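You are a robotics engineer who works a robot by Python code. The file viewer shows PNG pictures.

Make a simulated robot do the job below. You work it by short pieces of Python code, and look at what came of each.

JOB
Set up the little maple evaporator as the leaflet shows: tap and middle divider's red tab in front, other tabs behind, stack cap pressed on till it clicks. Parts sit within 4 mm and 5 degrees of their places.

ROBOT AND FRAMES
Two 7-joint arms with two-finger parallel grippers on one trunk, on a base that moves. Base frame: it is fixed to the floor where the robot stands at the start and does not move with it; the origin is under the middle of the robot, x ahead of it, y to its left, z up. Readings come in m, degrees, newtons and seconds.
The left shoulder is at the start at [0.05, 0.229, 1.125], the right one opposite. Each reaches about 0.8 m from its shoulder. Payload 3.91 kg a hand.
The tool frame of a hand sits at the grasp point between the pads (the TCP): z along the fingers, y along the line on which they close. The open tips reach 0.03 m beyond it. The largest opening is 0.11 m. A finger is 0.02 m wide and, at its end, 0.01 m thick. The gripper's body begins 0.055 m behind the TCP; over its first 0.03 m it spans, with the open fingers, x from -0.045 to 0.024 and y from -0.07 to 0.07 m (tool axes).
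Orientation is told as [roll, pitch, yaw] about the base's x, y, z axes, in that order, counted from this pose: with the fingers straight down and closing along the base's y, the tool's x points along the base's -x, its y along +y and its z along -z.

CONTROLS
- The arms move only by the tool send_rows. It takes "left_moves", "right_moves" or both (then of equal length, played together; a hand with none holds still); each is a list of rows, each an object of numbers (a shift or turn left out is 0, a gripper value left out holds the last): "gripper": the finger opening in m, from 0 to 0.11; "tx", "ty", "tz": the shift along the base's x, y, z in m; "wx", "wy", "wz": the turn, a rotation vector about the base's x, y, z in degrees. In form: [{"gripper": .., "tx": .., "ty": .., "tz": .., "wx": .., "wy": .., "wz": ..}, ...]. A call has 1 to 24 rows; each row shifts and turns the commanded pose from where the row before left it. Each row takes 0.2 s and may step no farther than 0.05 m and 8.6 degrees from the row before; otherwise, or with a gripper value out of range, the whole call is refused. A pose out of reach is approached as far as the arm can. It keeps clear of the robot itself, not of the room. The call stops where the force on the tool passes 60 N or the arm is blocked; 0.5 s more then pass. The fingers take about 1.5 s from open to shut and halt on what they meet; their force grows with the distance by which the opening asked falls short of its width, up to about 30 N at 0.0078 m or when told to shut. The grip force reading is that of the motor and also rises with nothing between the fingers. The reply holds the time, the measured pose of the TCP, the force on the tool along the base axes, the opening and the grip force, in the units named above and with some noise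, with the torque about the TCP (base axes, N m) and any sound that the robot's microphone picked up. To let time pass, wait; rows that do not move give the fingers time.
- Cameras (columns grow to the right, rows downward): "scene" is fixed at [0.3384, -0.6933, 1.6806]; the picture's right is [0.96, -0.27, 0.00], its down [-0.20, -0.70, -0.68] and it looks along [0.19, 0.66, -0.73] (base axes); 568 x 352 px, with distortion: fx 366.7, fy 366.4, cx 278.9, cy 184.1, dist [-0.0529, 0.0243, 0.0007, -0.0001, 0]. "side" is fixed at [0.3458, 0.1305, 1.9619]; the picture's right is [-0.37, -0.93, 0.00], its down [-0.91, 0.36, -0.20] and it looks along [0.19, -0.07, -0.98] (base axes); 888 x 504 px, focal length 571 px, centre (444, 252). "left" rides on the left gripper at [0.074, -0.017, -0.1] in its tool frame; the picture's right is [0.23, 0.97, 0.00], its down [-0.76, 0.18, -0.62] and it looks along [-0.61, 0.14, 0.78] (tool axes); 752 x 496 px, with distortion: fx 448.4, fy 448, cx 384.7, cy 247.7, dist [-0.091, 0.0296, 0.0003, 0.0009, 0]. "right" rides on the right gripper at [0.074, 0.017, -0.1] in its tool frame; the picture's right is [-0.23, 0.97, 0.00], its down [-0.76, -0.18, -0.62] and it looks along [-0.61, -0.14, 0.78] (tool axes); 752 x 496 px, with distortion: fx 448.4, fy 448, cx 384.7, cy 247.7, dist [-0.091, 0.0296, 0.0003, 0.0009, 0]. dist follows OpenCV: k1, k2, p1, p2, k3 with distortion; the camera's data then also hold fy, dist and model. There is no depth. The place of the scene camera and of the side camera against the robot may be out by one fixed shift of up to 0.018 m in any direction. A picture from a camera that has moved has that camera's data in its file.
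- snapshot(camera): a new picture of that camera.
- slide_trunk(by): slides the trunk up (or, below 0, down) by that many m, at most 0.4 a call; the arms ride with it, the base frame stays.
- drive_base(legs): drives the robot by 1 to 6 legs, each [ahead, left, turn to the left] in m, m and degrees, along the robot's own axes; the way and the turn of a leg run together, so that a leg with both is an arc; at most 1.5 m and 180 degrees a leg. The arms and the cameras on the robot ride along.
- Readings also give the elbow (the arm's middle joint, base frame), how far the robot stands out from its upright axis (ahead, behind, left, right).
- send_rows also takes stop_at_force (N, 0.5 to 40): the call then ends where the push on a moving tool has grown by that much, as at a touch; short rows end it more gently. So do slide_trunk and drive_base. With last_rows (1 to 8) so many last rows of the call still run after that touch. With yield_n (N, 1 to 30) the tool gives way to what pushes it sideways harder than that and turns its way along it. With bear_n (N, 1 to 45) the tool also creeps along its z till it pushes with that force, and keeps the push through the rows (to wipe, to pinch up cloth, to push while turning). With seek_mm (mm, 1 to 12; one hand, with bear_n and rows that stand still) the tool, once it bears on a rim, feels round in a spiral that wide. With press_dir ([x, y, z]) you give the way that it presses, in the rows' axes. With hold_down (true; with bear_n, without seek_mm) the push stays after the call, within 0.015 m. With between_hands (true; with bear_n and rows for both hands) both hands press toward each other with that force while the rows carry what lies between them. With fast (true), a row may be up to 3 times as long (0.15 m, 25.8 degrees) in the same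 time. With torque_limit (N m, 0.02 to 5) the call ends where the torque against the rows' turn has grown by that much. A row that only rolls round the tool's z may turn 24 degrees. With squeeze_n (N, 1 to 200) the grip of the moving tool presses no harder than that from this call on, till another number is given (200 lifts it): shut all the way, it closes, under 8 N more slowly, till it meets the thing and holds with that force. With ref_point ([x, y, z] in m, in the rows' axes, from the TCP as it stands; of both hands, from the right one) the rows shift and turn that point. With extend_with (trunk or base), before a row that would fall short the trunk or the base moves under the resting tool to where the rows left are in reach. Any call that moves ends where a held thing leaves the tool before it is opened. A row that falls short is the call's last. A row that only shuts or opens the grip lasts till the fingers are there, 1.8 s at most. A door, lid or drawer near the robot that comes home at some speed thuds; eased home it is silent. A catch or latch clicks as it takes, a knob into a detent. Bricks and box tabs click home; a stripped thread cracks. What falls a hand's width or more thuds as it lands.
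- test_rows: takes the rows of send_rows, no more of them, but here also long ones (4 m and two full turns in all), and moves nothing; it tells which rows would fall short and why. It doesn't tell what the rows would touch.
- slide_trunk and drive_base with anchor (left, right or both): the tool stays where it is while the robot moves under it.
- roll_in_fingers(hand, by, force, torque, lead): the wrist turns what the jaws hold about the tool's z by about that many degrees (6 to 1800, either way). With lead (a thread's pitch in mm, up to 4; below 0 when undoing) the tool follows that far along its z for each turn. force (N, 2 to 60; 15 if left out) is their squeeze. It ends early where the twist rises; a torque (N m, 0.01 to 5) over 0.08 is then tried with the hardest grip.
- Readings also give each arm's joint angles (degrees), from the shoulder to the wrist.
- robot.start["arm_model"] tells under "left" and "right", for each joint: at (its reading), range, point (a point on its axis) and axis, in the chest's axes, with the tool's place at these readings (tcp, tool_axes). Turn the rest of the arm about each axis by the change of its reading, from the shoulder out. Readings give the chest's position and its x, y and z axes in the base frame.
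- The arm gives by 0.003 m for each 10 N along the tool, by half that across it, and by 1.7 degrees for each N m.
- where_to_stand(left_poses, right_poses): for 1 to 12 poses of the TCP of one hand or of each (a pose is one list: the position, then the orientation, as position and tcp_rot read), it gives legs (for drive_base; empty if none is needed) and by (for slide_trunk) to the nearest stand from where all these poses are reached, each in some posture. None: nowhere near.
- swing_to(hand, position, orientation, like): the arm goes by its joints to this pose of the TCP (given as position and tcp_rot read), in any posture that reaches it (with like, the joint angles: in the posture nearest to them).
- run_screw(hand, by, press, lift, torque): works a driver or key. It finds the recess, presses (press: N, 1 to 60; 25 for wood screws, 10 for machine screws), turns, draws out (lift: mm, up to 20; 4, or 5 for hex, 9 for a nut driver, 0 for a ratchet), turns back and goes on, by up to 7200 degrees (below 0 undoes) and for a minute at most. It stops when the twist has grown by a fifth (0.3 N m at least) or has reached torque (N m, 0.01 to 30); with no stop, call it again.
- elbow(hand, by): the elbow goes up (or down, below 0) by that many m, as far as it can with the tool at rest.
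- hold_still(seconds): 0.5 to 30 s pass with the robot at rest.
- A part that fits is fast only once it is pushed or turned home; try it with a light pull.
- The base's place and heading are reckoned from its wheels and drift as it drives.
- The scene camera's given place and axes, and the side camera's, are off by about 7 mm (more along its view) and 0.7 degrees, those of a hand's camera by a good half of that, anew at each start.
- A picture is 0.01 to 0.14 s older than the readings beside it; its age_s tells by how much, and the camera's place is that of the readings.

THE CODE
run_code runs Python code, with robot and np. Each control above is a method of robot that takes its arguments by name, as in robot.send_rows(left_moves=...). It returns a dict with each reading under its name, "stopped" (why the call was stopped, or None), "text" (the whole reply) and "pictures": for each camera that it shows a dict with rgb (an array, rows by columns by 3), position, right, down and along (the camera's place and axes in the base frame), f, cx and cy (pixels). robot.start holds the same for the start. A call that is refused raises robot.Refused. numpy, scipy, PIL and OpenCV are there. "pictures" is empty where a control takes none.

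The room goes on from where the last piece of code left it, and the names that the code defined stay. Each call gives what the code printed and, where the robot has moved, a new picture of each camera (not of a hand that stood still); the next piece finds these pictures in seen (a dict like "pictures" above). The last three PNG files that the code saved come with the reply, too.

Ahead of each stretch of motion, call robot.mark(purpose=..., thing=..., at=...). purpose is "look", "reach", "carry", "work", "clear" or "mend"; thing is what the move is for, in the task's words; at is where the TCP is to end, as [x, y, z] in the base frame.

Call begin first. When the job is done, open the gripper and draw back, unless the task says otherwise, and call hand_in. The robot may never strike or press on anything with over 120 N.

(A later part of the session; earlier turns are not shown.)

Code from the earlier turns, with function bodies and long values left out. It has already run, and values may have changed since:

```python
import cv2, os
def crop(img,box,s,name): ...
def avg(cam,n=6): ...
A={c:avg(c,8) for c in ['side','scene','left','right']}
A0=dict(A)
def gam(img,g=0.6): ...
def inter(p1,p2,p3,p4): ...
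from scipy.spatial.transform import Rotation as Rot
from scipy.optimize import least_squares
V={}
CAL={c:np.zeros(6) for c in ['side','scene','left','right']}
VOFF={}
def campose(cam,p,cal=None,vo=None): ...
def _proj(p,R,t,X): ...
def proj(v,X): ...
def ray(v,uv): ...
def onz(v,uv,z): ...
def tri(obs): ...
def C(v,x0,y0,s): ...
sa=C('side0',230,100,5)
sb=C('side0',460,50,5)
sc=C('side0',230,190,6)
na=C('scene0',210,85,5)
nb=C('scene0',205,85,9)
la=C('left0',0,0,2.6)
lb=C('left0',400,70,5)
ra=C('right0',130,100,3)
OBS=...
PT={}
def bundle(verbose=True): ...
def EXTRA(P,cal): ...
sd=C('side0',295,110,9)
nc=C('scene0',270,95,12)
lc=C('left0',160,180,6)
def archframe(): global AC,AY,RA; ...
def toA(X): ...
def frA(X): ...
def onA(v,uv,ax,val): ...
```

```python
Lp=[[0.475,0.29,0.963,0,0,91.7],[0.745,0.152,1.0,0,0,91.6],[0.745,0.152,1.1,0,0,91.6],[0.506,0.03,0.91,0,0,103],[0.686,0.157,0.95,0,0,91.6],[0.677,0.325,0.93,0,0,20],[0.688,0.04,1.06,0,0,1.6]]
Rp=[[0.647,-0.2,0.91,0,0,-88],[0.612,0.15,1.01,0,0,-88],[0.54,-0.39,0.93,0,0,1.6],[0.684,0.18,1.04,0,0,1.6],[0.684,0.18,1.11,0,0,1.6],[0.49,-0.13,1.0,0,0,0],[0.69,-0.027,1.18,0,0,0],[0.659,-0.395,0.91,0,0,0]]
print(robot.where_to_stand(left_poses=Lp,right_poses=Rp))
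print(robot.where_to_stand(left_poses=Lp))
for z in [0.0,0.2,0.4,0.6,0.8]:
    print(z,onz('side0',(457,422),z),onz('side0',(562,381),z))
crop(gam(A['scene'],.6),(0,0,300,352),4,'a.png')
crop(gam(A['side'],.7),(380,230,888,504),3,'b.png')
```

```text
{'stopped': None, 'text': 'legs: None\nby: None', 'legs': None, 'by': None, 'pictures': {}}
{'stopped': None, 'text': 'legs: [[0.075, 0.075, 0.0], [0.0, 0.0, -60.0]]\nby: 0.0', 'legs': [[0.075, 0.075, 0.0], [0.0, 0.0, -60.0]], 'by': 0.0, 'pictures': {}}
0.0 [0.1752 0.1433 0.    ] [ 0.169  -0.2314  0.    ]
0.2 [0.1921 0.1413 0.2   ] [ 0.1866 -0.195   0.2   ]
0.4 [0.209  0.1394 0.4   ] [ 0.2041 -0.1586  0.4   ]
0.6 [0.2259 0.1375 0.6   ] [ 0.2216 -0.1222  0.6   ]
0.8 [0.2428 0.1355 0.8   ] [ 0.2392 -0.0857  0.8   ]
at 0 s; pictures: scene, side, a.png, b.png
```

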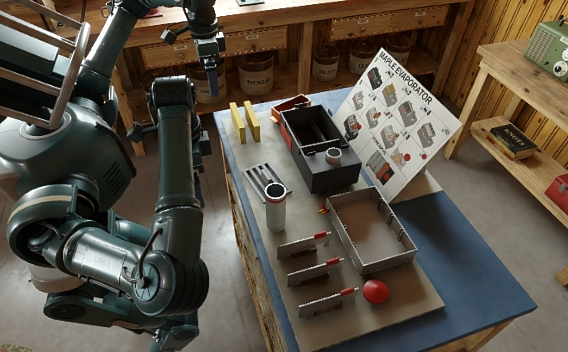

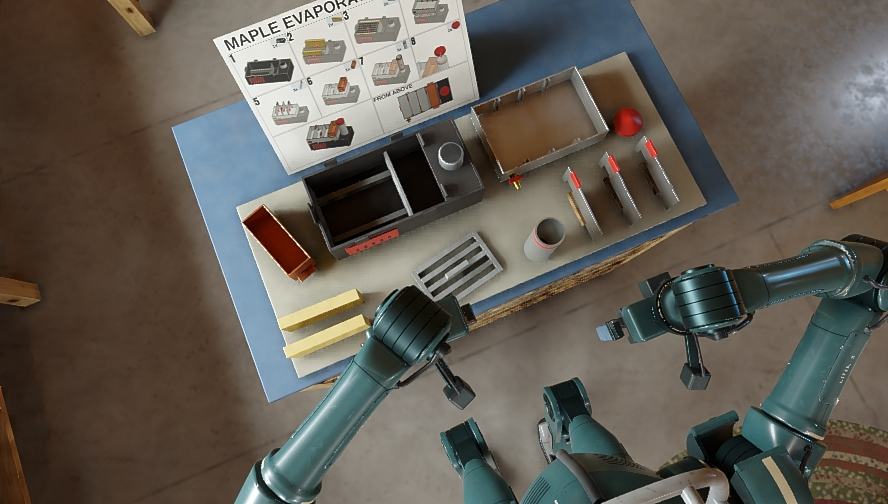

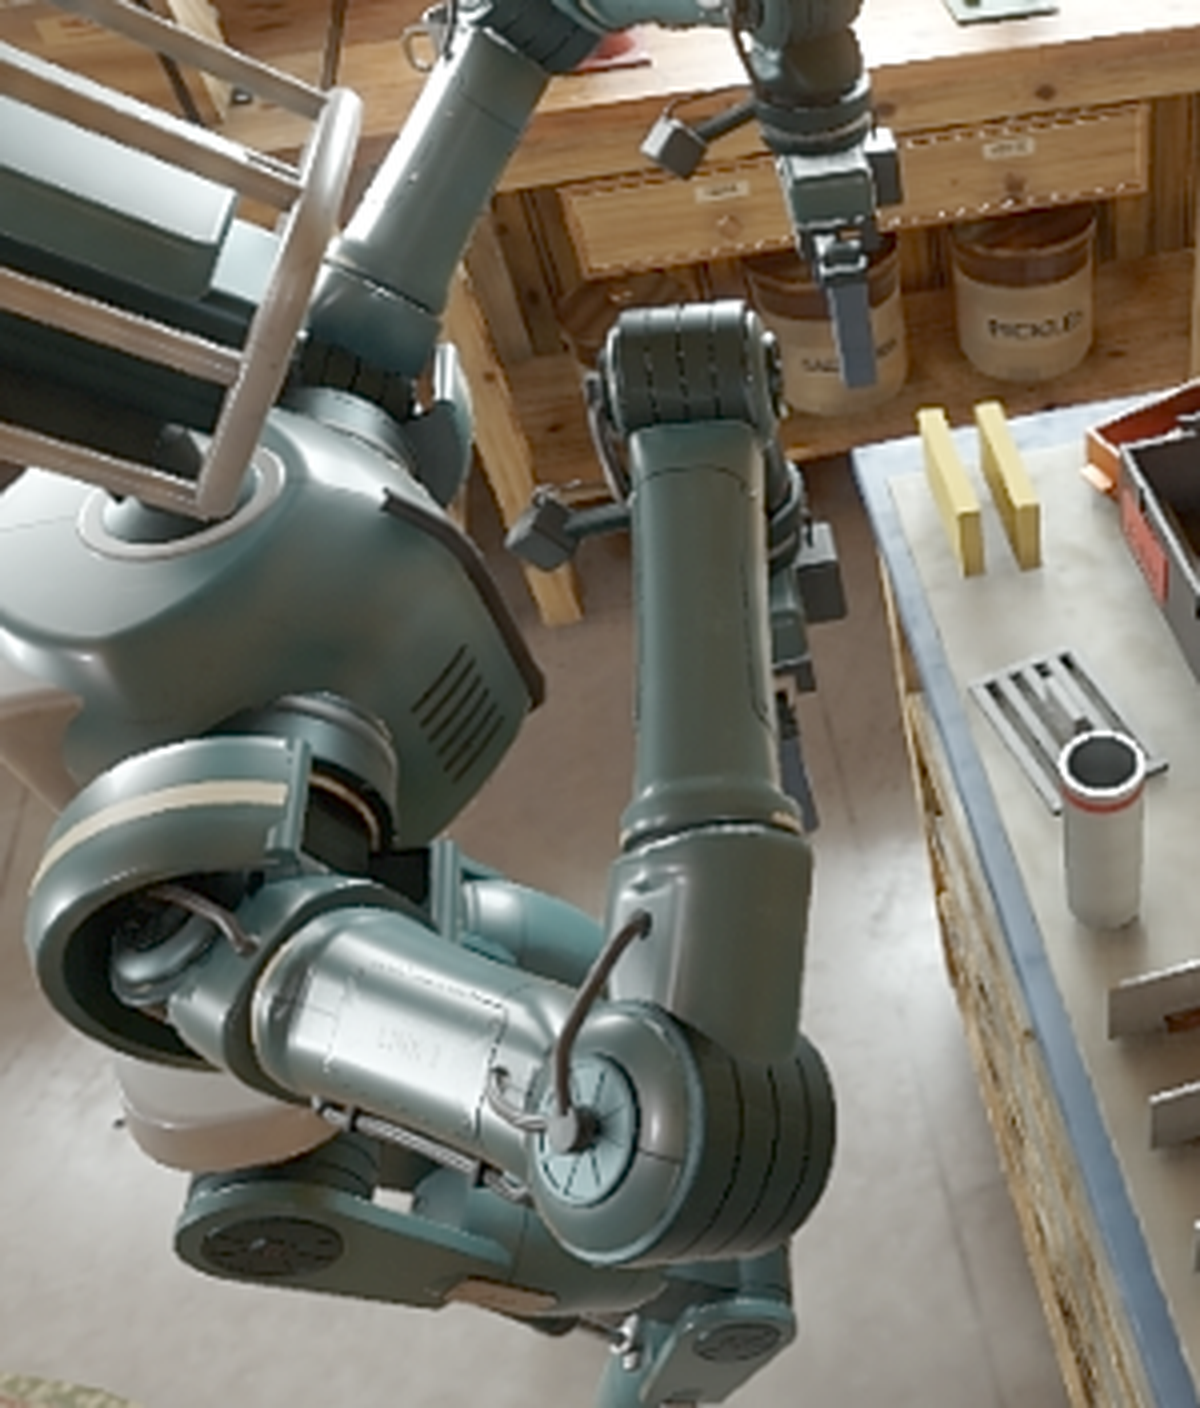

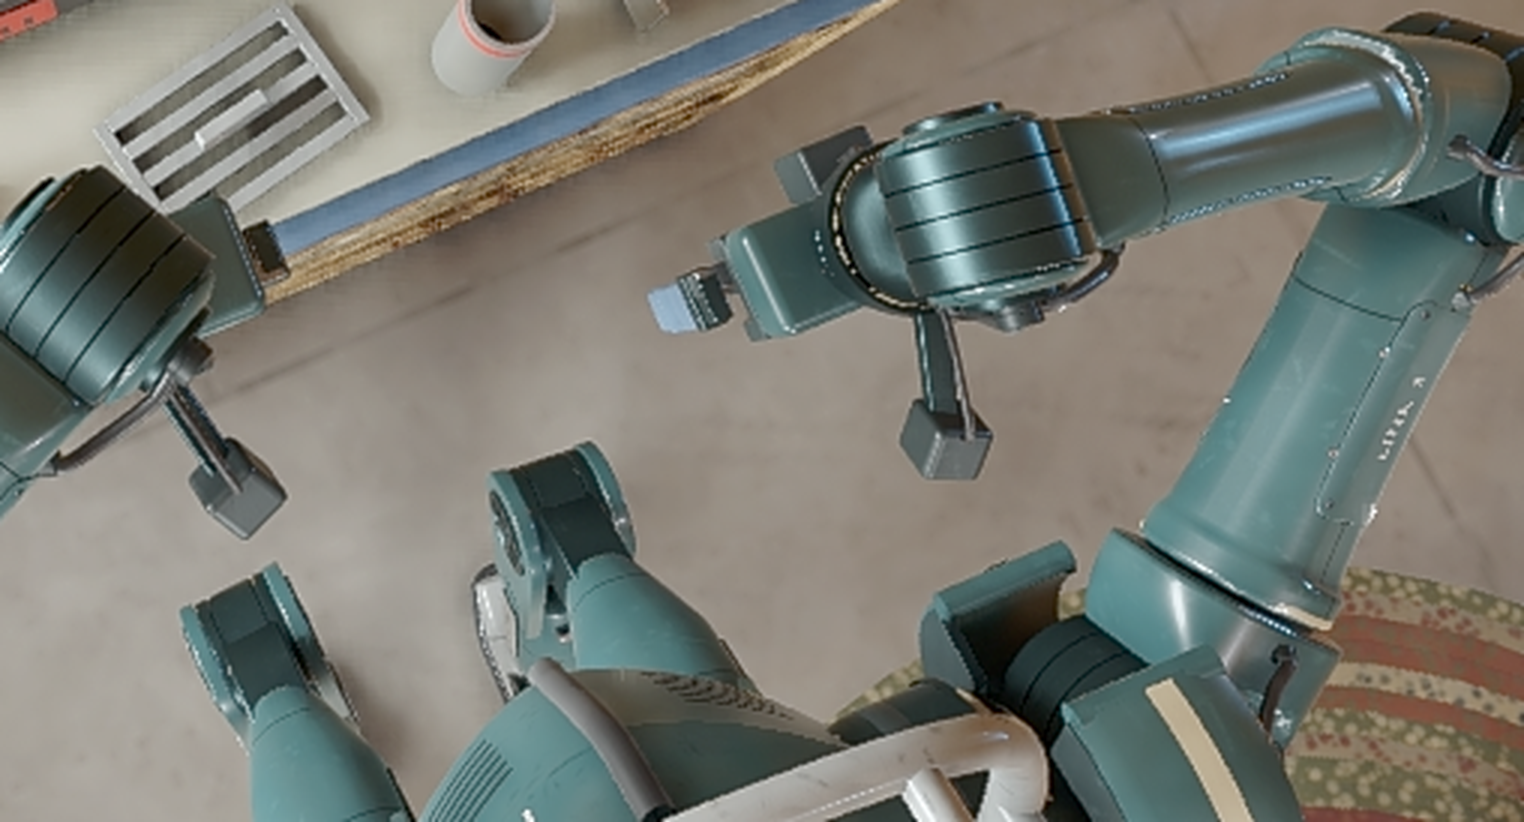

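```python
rs=[robot.snapshot(camera='left') for i in range(6)]
print(rs[0].keys()); print(rs[0]['text'])
for r in rs: print(r.get('clock'),r.get('left_position'),r.get('left_tcp_rot'),r['pictures']['left']['position'],r['pictures']['left']['along'])
AM=robot.start['arm_model']
R0=np.diag([-1.,1,-1])
def Rtool(rpy): return Rot.from_euler('xyz',rpy,degrees=True).as_matrix()@R0
def fk(h,q):
    m=AM[h];R=np.eye(3);t=np.zeros(3);pts=[]
    for i in range(7):
        p=np.array(m['point'][i]);a=np.array(m['axis'][i]);pts.append(R@p+t)
        Ri=Rot.from_rotvec(a/np.linalg.norm(a)*np.radians(q[i]-m['at'][i])).as_matrix()
        t=t+R@(p-Ri@p);R=R@Ri
    return R@np.array(m['tcp'])+t,R@np.array(m['tool_axes']).T,pts
def ik(h,pos,rpy,chest,q0):
    lo,hi=np.array(AM[h]['range']).T;Rt=Rtool(rpy);q0=np.clip(q0,lo+.1,hi-.1)
    def f(q):
        p,R,_=fk(h,q);return np.r_[(p+chest-pos)*1000,np.degrees(Rot.from_matrix(R@Rt.T).as_rotvec())*3,(q-q0)*.003,((q-(lo+hi)/2)/((hi-lo)/2))**7*.8]
    s=least_squares(f,q0,bounds=(lo,hi));return s.x,np.linalg.norm(s.fun[:6]),fk(h,s.x)[2][3]+chest
Rp=[[0.647,-0.2,0.91,0,0,-88],[0.612,0.15,1.01,0,0,-88],[0.54,-0.39,0.93,0,0,-178],[0.684,0.18,1.04,0,0,-178],[0.684,0.18,1.11,0,0,-178],[0.54,-0.236,0.93,0,0,-90],[0.54,-0.236,0.93,0,0,2],[0.54,-0.316,0.93,0,0,2],[0.684,0.18,1.11,0,0,2],[0.684,0.07,1.11,0,0,2],[0.49,-0.13,1.0,0,0,-90],[0.69,-0.027,1.18,0,0,-90],[0.659,-0.395,0.91,0,0,-90]]
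for chest in [np.array([.2,.06,1.225])]:
  for h,L in [('left',Lp),('right',Rp)]:
    q=np.array(AM[h]['at'])
    for p in L:
        q,e,el=ik(h,np.array(p[:3]),p[3:],chest,q);print(h,p,q.round(0),round(e,2),el.round(2))
```

```text
dict_keys(['stopped', 'text', 'taken', 'pictures'])
taken
None None None [0.3214 0.1149 1.3053] [ 0.608   0.1435 -0.7808]
None None None [0.3214 0.1149 1.3053] [ 0.608   0.1435 -0.7808]
None None None [0.3214 0.1149 1.3053] [ 0.608   0.1435 -0.7808]
None None None [0.3214 0.1149 1.3053] [ 0.608   0.1435 -0.7808]
None None None [0.3214 0.1149 1.3053] [ 0.608   0.1435 -0.7808]
None None None [0.3214 0.1149 1.3053] [ 0.608   0.1435 -0.7808]
left [0.475, 0.29, 0.963, 0, 0, 91.7] [  87.   68. -106.  142. -106.   80.  -13.] 0.01 [0.38 0.57 1.21]
left [0.745, 0.152, 1.0, 0, 0, 91.6] [ 91.  20. -99.  73. -86.  82. -36.] 0.0 [0.55 0.38 1.23]
left [0.745, 0.152, 1.1, 0, 0, 91.6] [ 106.   19. -104.   72.  -73.   87.  -38.] 0.0 [0.54 0.37 1.3 ]
left [0.506, 0.03, 0.91, 0, 0, 103] [  81.    9. -106.  109. -104.   77.   26.] 0.0 [0.55 0.32 1.17]
left [0.686, 0.157, 0.95, 0, 0, 91.6] [  86.   27. -100.   89.  -94.   78.  -25.] 0.0 [0.54 0.41 1.2 ]
left [0.677, 0.325, 0.93, 0, 0, 20] [  83.   51.  -99.   95.  -96.   76. -115.] 0.0 [0.46 0.52 1.2 ]
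left [0.688, 0.04, 1.06, 0, 0, 1.6] [ 100.    7. -100.   76.  -78.   84. -111.] 0.0 [0.56 0.31 1.28]
right [0.647, -0.2, 0.91, 0, 0, -88] [  76.   54.  -95.  101. -102.   76.  -43.] 0.0 [ 0.44 -0.41  1.18]
right [0.612, 0.15, 1.01, 0, 0, -88] [ 92.  -1. -97.  83. -87.  83.  -8.] 0.0 [ 0.56 -0.14  1.23]
right [0.54, -0.39, 0.93, 0, 0, -178] [ 77.  90. -97. 111. -97.  71.  20.] 0.0 [ 0.27 -0.48  1.22]
right [0.684, 0.18, 1.04, 0, 0, -178] [ 94. -11. -95.  56. -84.  87.  65.] 0.0 [ 0.55 -0.09  1.24]
right [0.684, 0.18, 1.11, 0, 0, -178] [104. -12. -97.  54. -73.  90.  63.] 0.0 [ 0.54 -0.08  1.29]
right [0.54, -0.236, 0.93, 0, 0, -90] [  81.   73. -102.  125. -105.   75.  -35.] 0.0 [ 0.36 -0.46  1.2 ]
right [0.54, -0.236, 0.93, 0, 0, 2] [  79.   73. -100.  125. -105.   75. -128.] 0.0 [ 0.36 -0.46  1.2 ]
right [0.54, -0.316, 0.93, 0, 0, 2] [  76.   84.  -96.  120. -102.   73. -144.] 0.0 [ 0.3  -0.48  1.21]
right [0.684, 0.18, 1.11, 0, 0, 2] [ 103.  -12.  -96.   54.  -74.   91. -117.] 0.0 [ 0.54 -0.08  1.29]
right [0.684, 0.07, 1.11, 0, 0, 2] [ 109.    9. -103.   77.  -70.   85. -116.] 0.0 [ 0.54 -0.2   1.32]
right [0.49, -0.13, 1.0, 0, 0, -90] [  95.   58. -104.  140.  -96.   81.   -8.] 0.01 [ 0.43 -0.42  1.24]
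right [0.69, -0.027, 1.18, 0, 0, -90] [ 119.   22. -106.   83.  -63.   90.  -33.] 0.0 [ 0.51 -0.27  1.36]
right [0.659, -0.395, 0.91, 0, 0, -90] [  83.   68. -104.   83.  -90.   70.  -75.] 0.0 [ 0.38 -0.45  1.2 ]
at 0 s; pictures: none, as the robot has not moved
```

```python
robot.mark(purpose='reach',thing='evaporator parts on the bench',at=[0.58,0.197,1.205])
r=robot.slide_trunk(by=0.10,anchor='left');print(r['text'])
r=robot.drive_base(legs=[[0.185,0.065,0]]);print(r['text'])
```

```text
clock: 2.1
left_position: [0.3957, 0.1312, 1.2039]
left_tcp_rot: [0.1, 0.0, 0.0]
left_wrist_force: [0.7, 0.3, 0.4]
left_moment: [0.01, 0.0, -0.01]
left_finger_gap: 0.1099
left_finger_force: 0.1
left_joint angles: [129.2, 36.5, -106.2, 106.6, -58.1, 89.6, -114.4]
left_elbow: [0.2549, 0.3975, 1.3854]
right_position: [0.3088, -0.171, 1.2564]
right_tcp_rot: [0.1, 0.1, 0.0]
right_wrist_force: [-0.4, -0.5, -0.1]
right_moment: [0.01, -0.01, 0.01]
right_finger_gap: 0.11
right_finger_force: 0.0
right_joint angles: [114.0, 46.3, -70.6, 118.7, -55.4, 112.0, -97.7]
right_elbow: [0.256, -0.4397, 1.3254]
trunk travel left (down, up): [-0.445, 0.058]
robot x, y, heading: [0.0041, -0.0028, -0.2]
stands out: [0.44, 0.295, 0.463, 0.506]
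chest position: [-0.0, -0.0002, 1.2253]
chest axes: [[1.0, 0.0, 0.0], [0.0, 1.0, 0.0], [0.0, 0.0, 1.0]]
clock: 8.0
left_position: [0.522, 0.1742, 1.2051]
left_tcp_rot: [0.1, 0.0, -0.1]
left_wrist_force: [-0.1, 0.1, -0.3]
left_moment: [-0.01, 0.0, 0.03]
left_finger_gap: 0.1099
left_finger_force: 0.1
left_joint angles: [129.3, 36.5, -106.1, 106.6, -58.0, 89.7, -114.5]
left_elbow: [0.3833, 0.4389, 1.3849]
right_position: [0.4343, -0.127, 1.2571]
right_tcp_rot: [0.1, 0.0, -0.2]
right_wrist_force: [0.2, 0.3, 0.5]
right_moment: [-0.02, -0.02, 0.01]
right_finger_gap: 0.11
right_finger_force: 0.1
right_joint angles: [114.1, 46.2, -70.5, 118.6, -55.4, 112.0, -97.7]
right_elbow: [0.3804, -0.3969, 1.3229]
trunk travel left (down, up): [-0.445, 0.058]
robot x, y, heading: [0.1278, 0.0461, -0.3]
stands out: [0.44, 0.295, 0.463, 0.506]
chest position: [0.1266, 0.0448, 1.2244]
chest axes: [[1.0, -0.0032, 0.0], [0.0032, 1.0, 0.0], [0.0, 0.0, 1.0]]
stops so far: 1
stopped in leg 1: the robot was blocked (the scanner: something stands in the base's way); the commanded pose is now the measured one
at 8 s; pictures: scene, right, left, side
```

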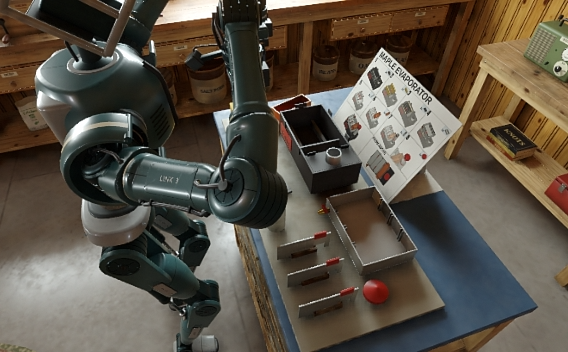

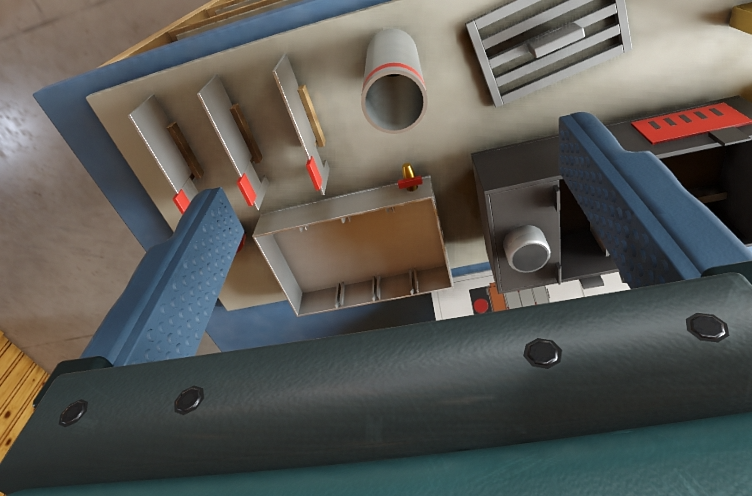

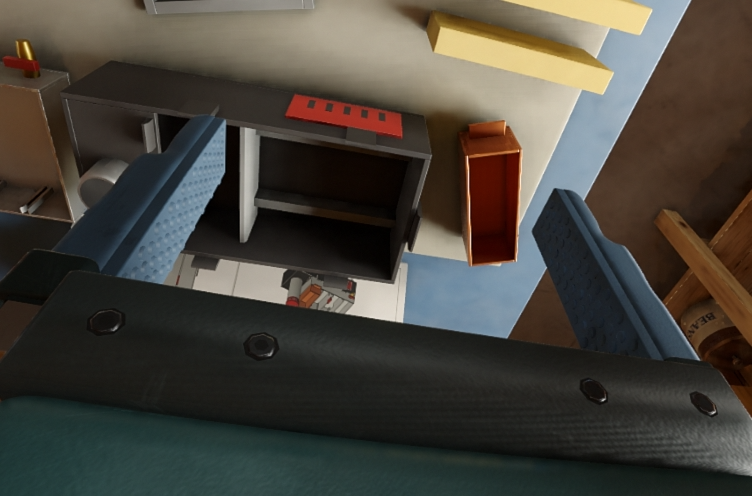

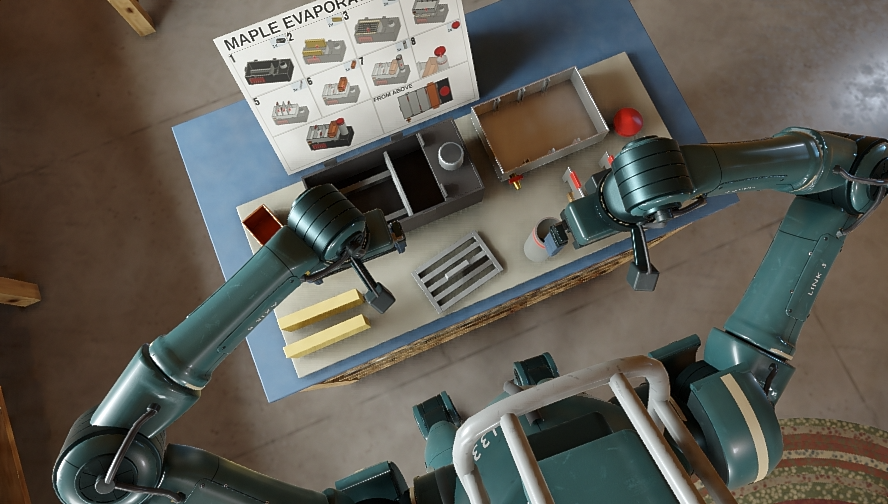

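```python
def view(name,cam,n=4):
    V[name]=(cam,avg(cam,n));return V[name][1]
def cropv(v,box,s,name,g=.7): crop(gam(V[v][1],g),box,s,name);return C(v,box[0],box[1],s)
view('left1','left',6);view('right1','right',6);view('side1','side',6)
l1a=cropv('left1',(0,0,450,330),4,'a.png',.5)
l1b=cropv('left1',(400,0,700,300),5,'b.png',.8)
r1a=cropv('right1',(240,130,640,330),4.5,'c.png',.6)
```

```text
at 8 s; pictures: a.png, b.png, c.png
```

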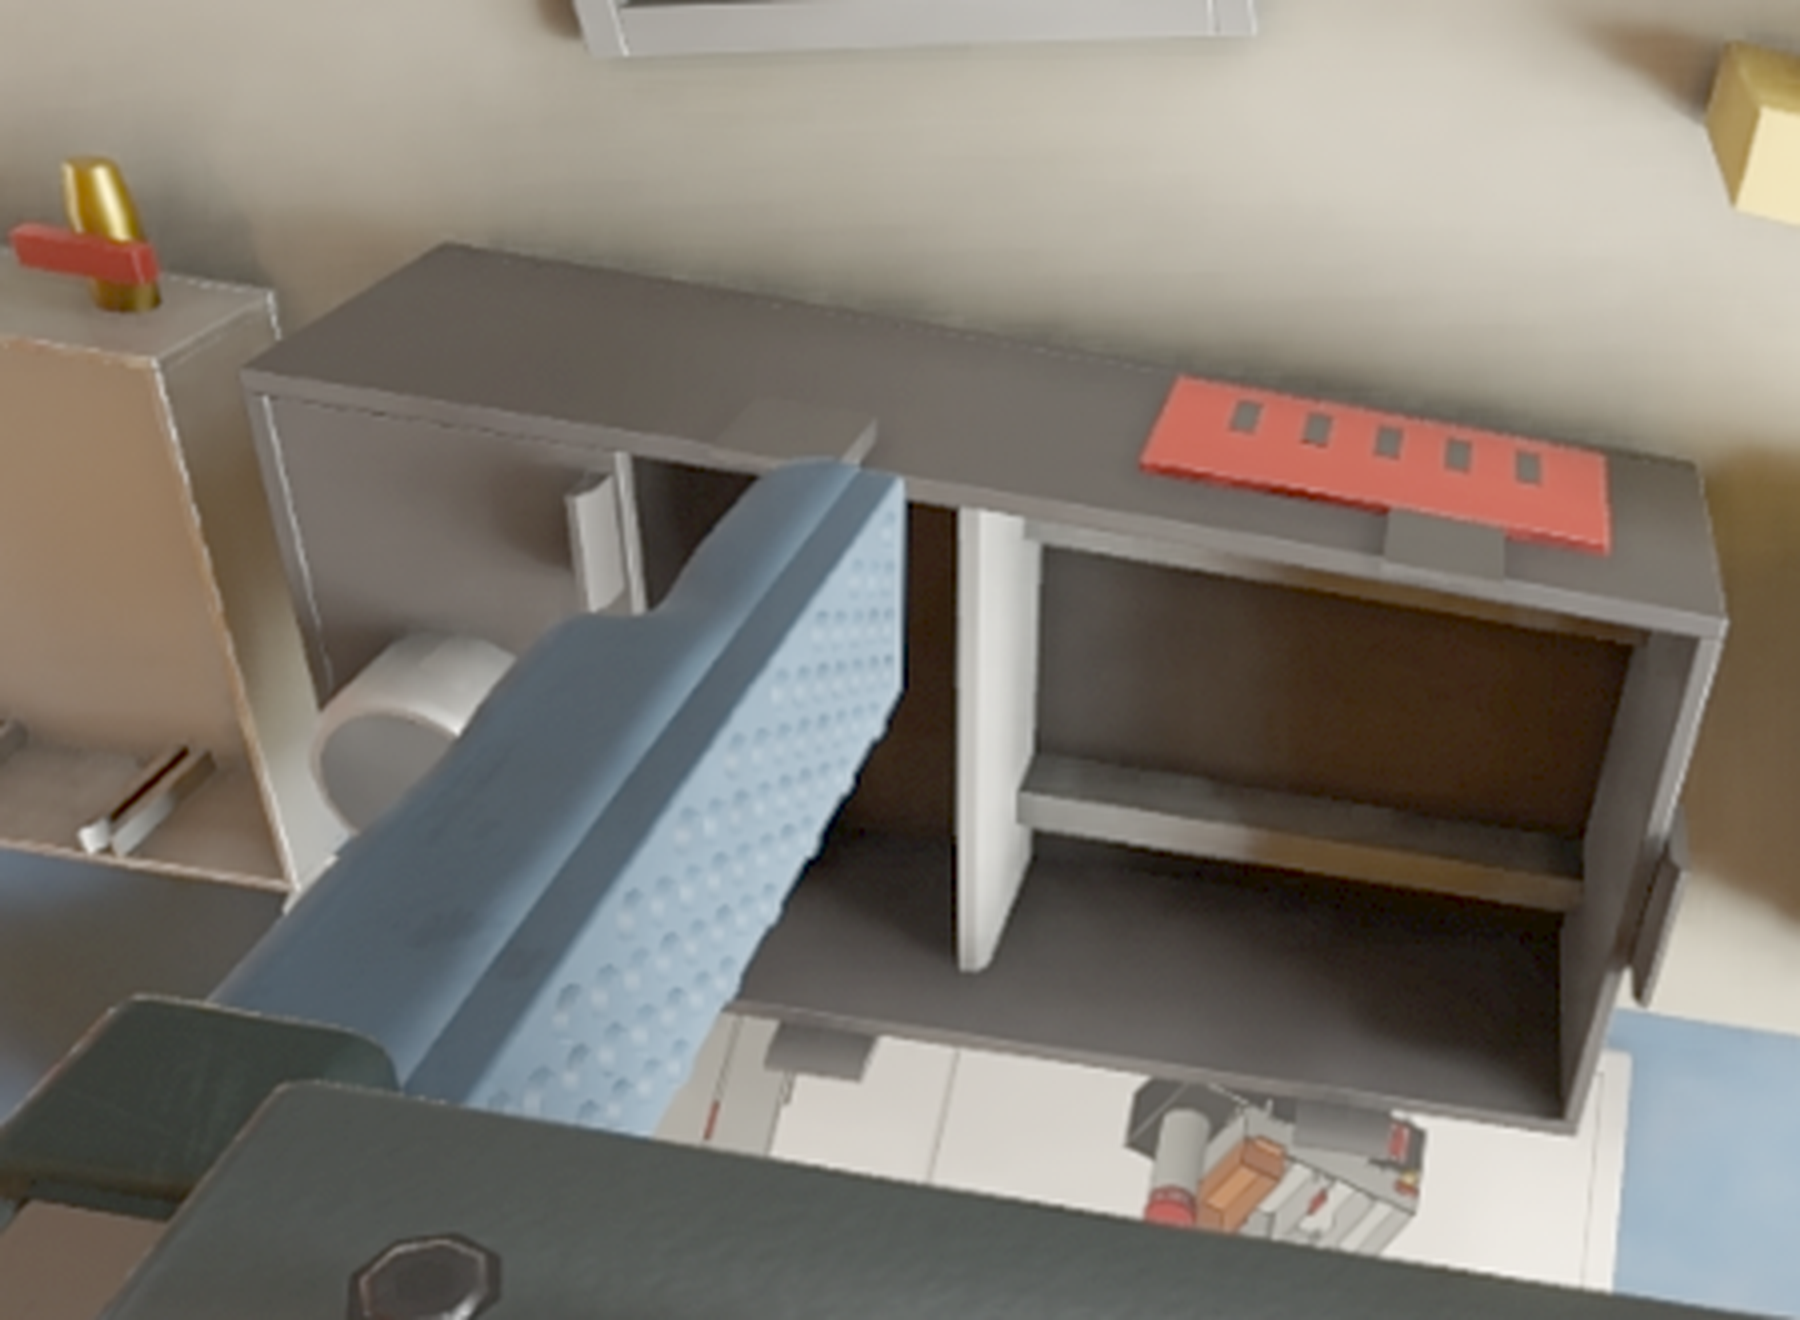

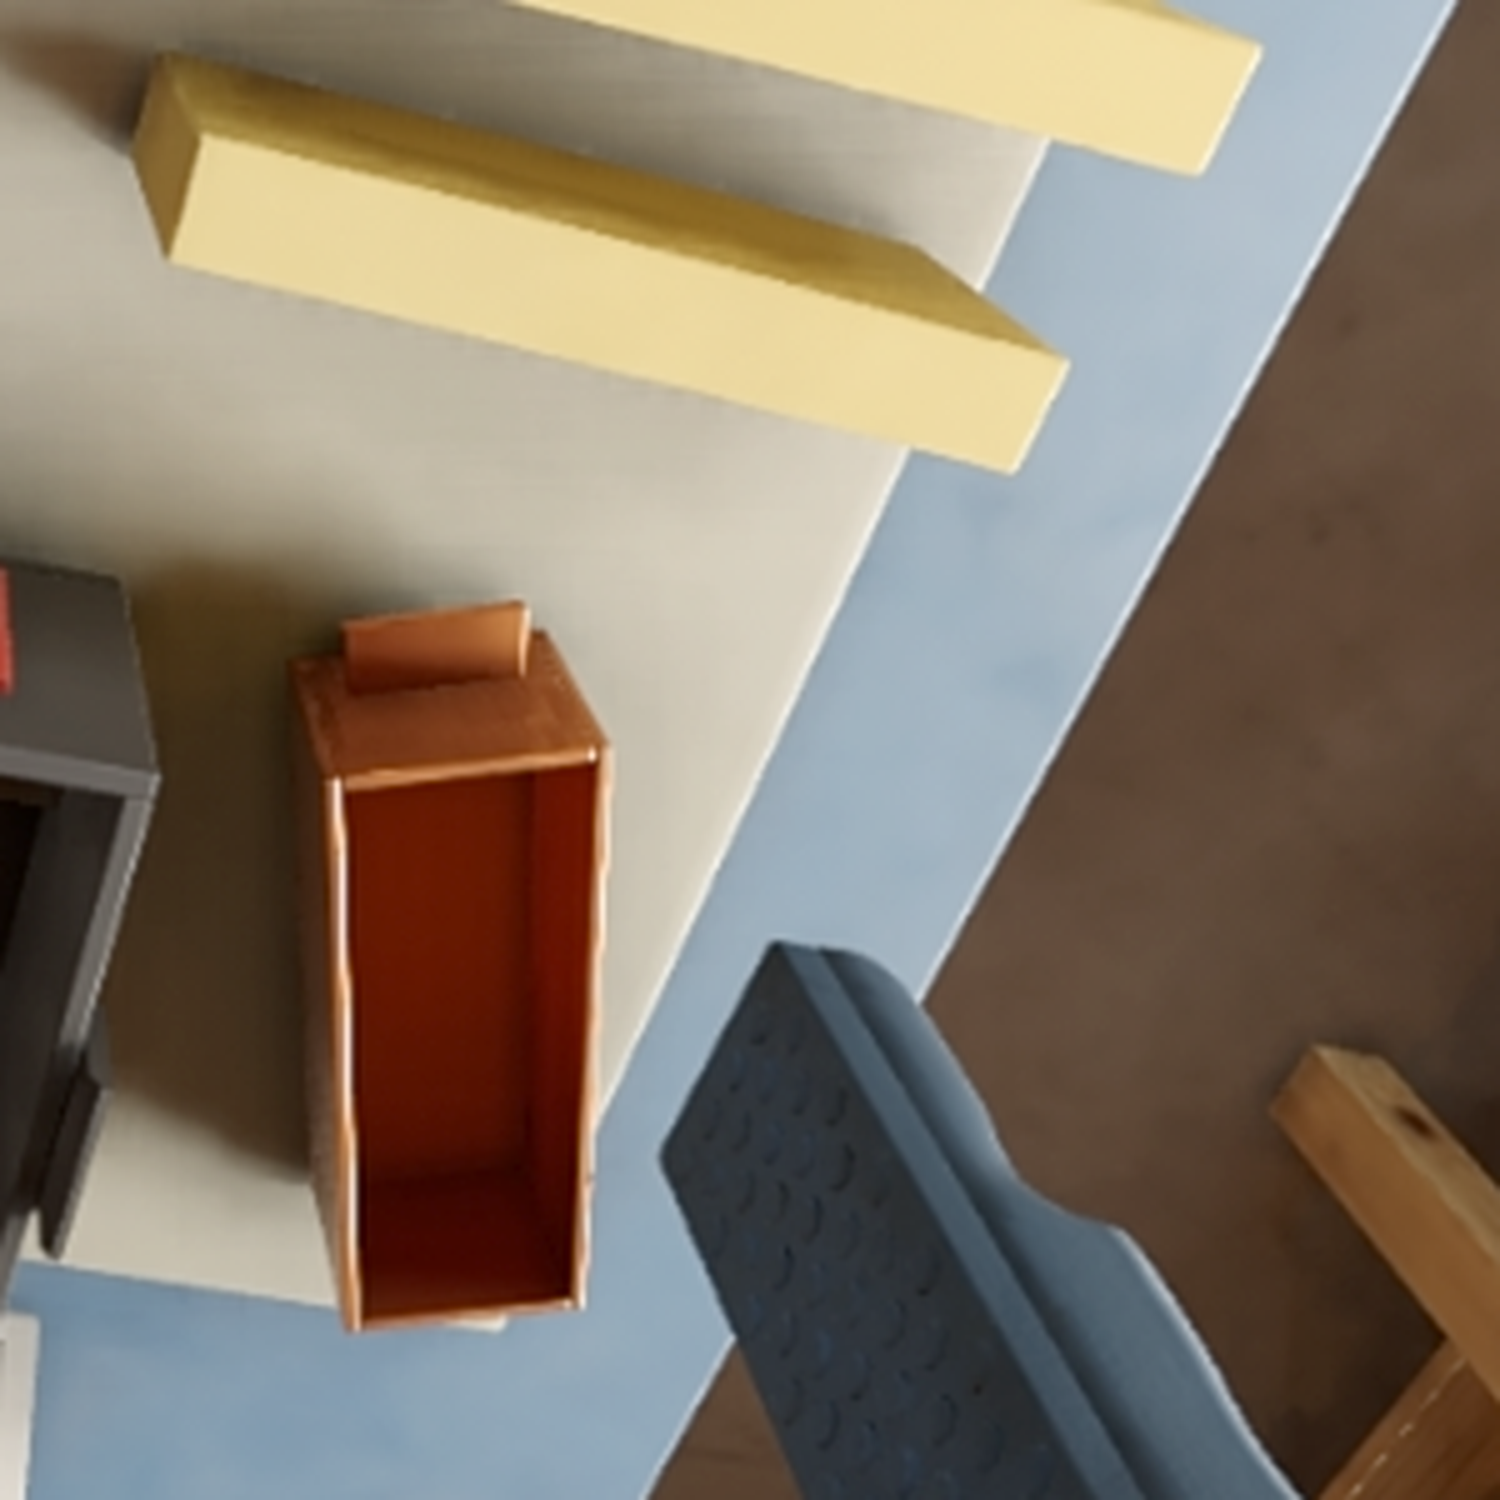

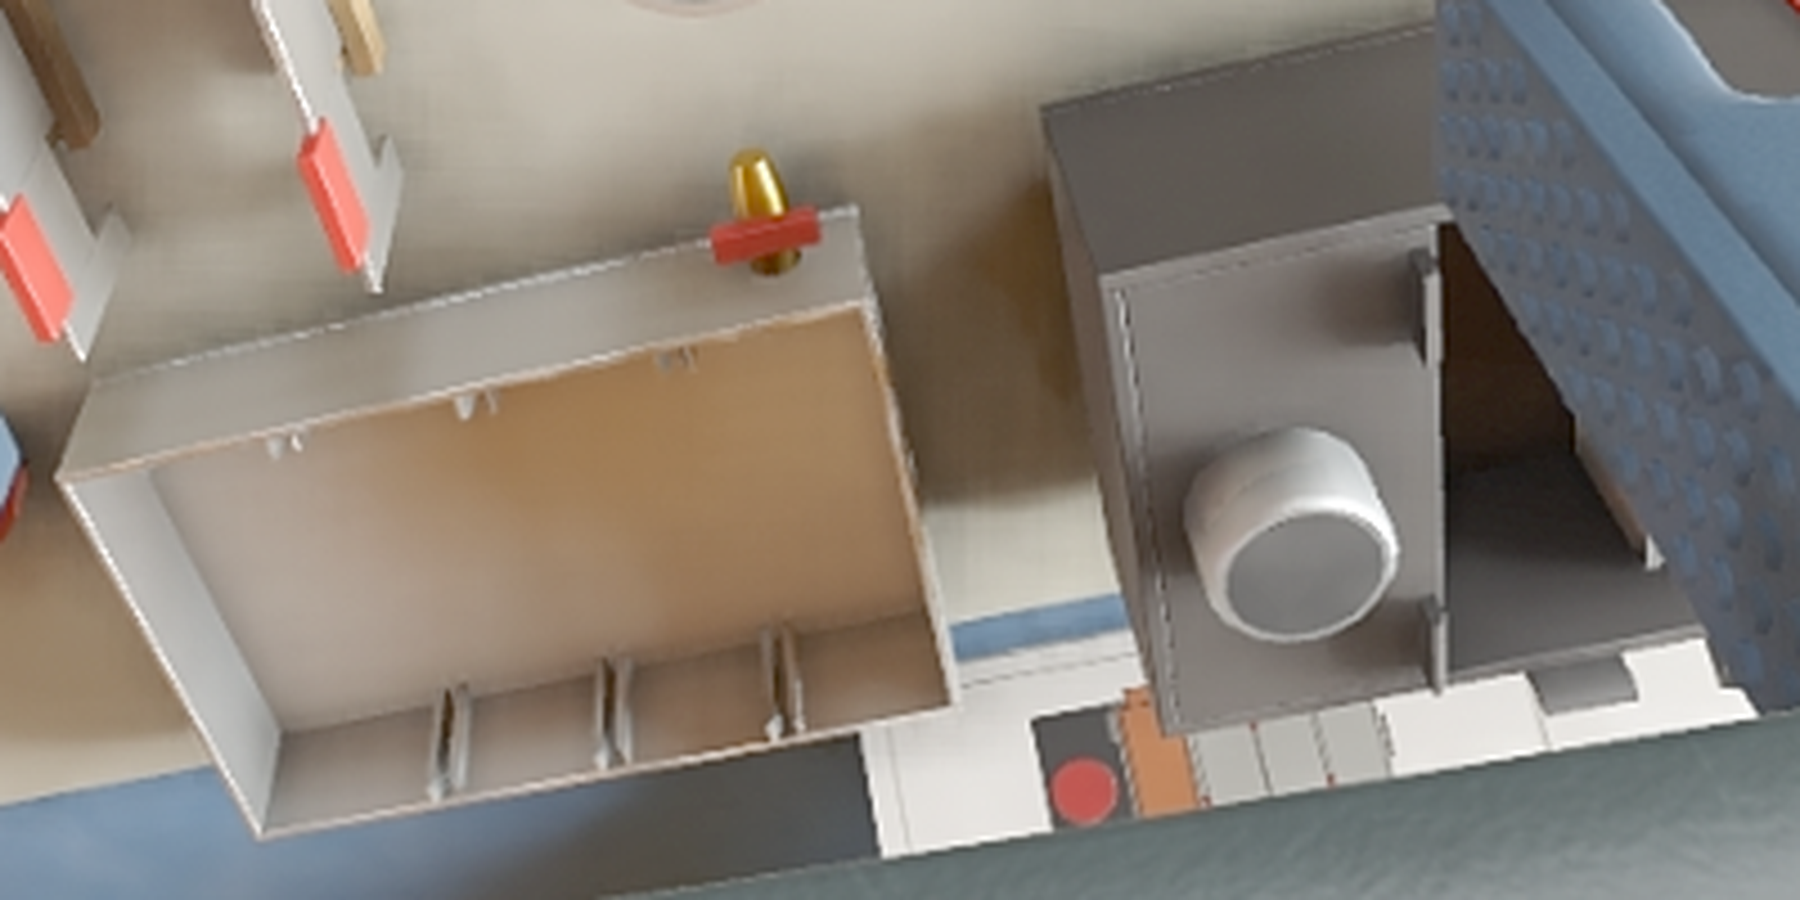

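```python
r1b=cropv('right1',(20,10,440,260),4.3,'a.png',.8)
r1c=cropv('right1',(440,0,752,170),5.5,'b.png',.7)
s1a=cropv('side1',(400,205,580,315),9,'c.png',1)
```

```text
at 8 s; pictures: a.png, b.png, c.png
```

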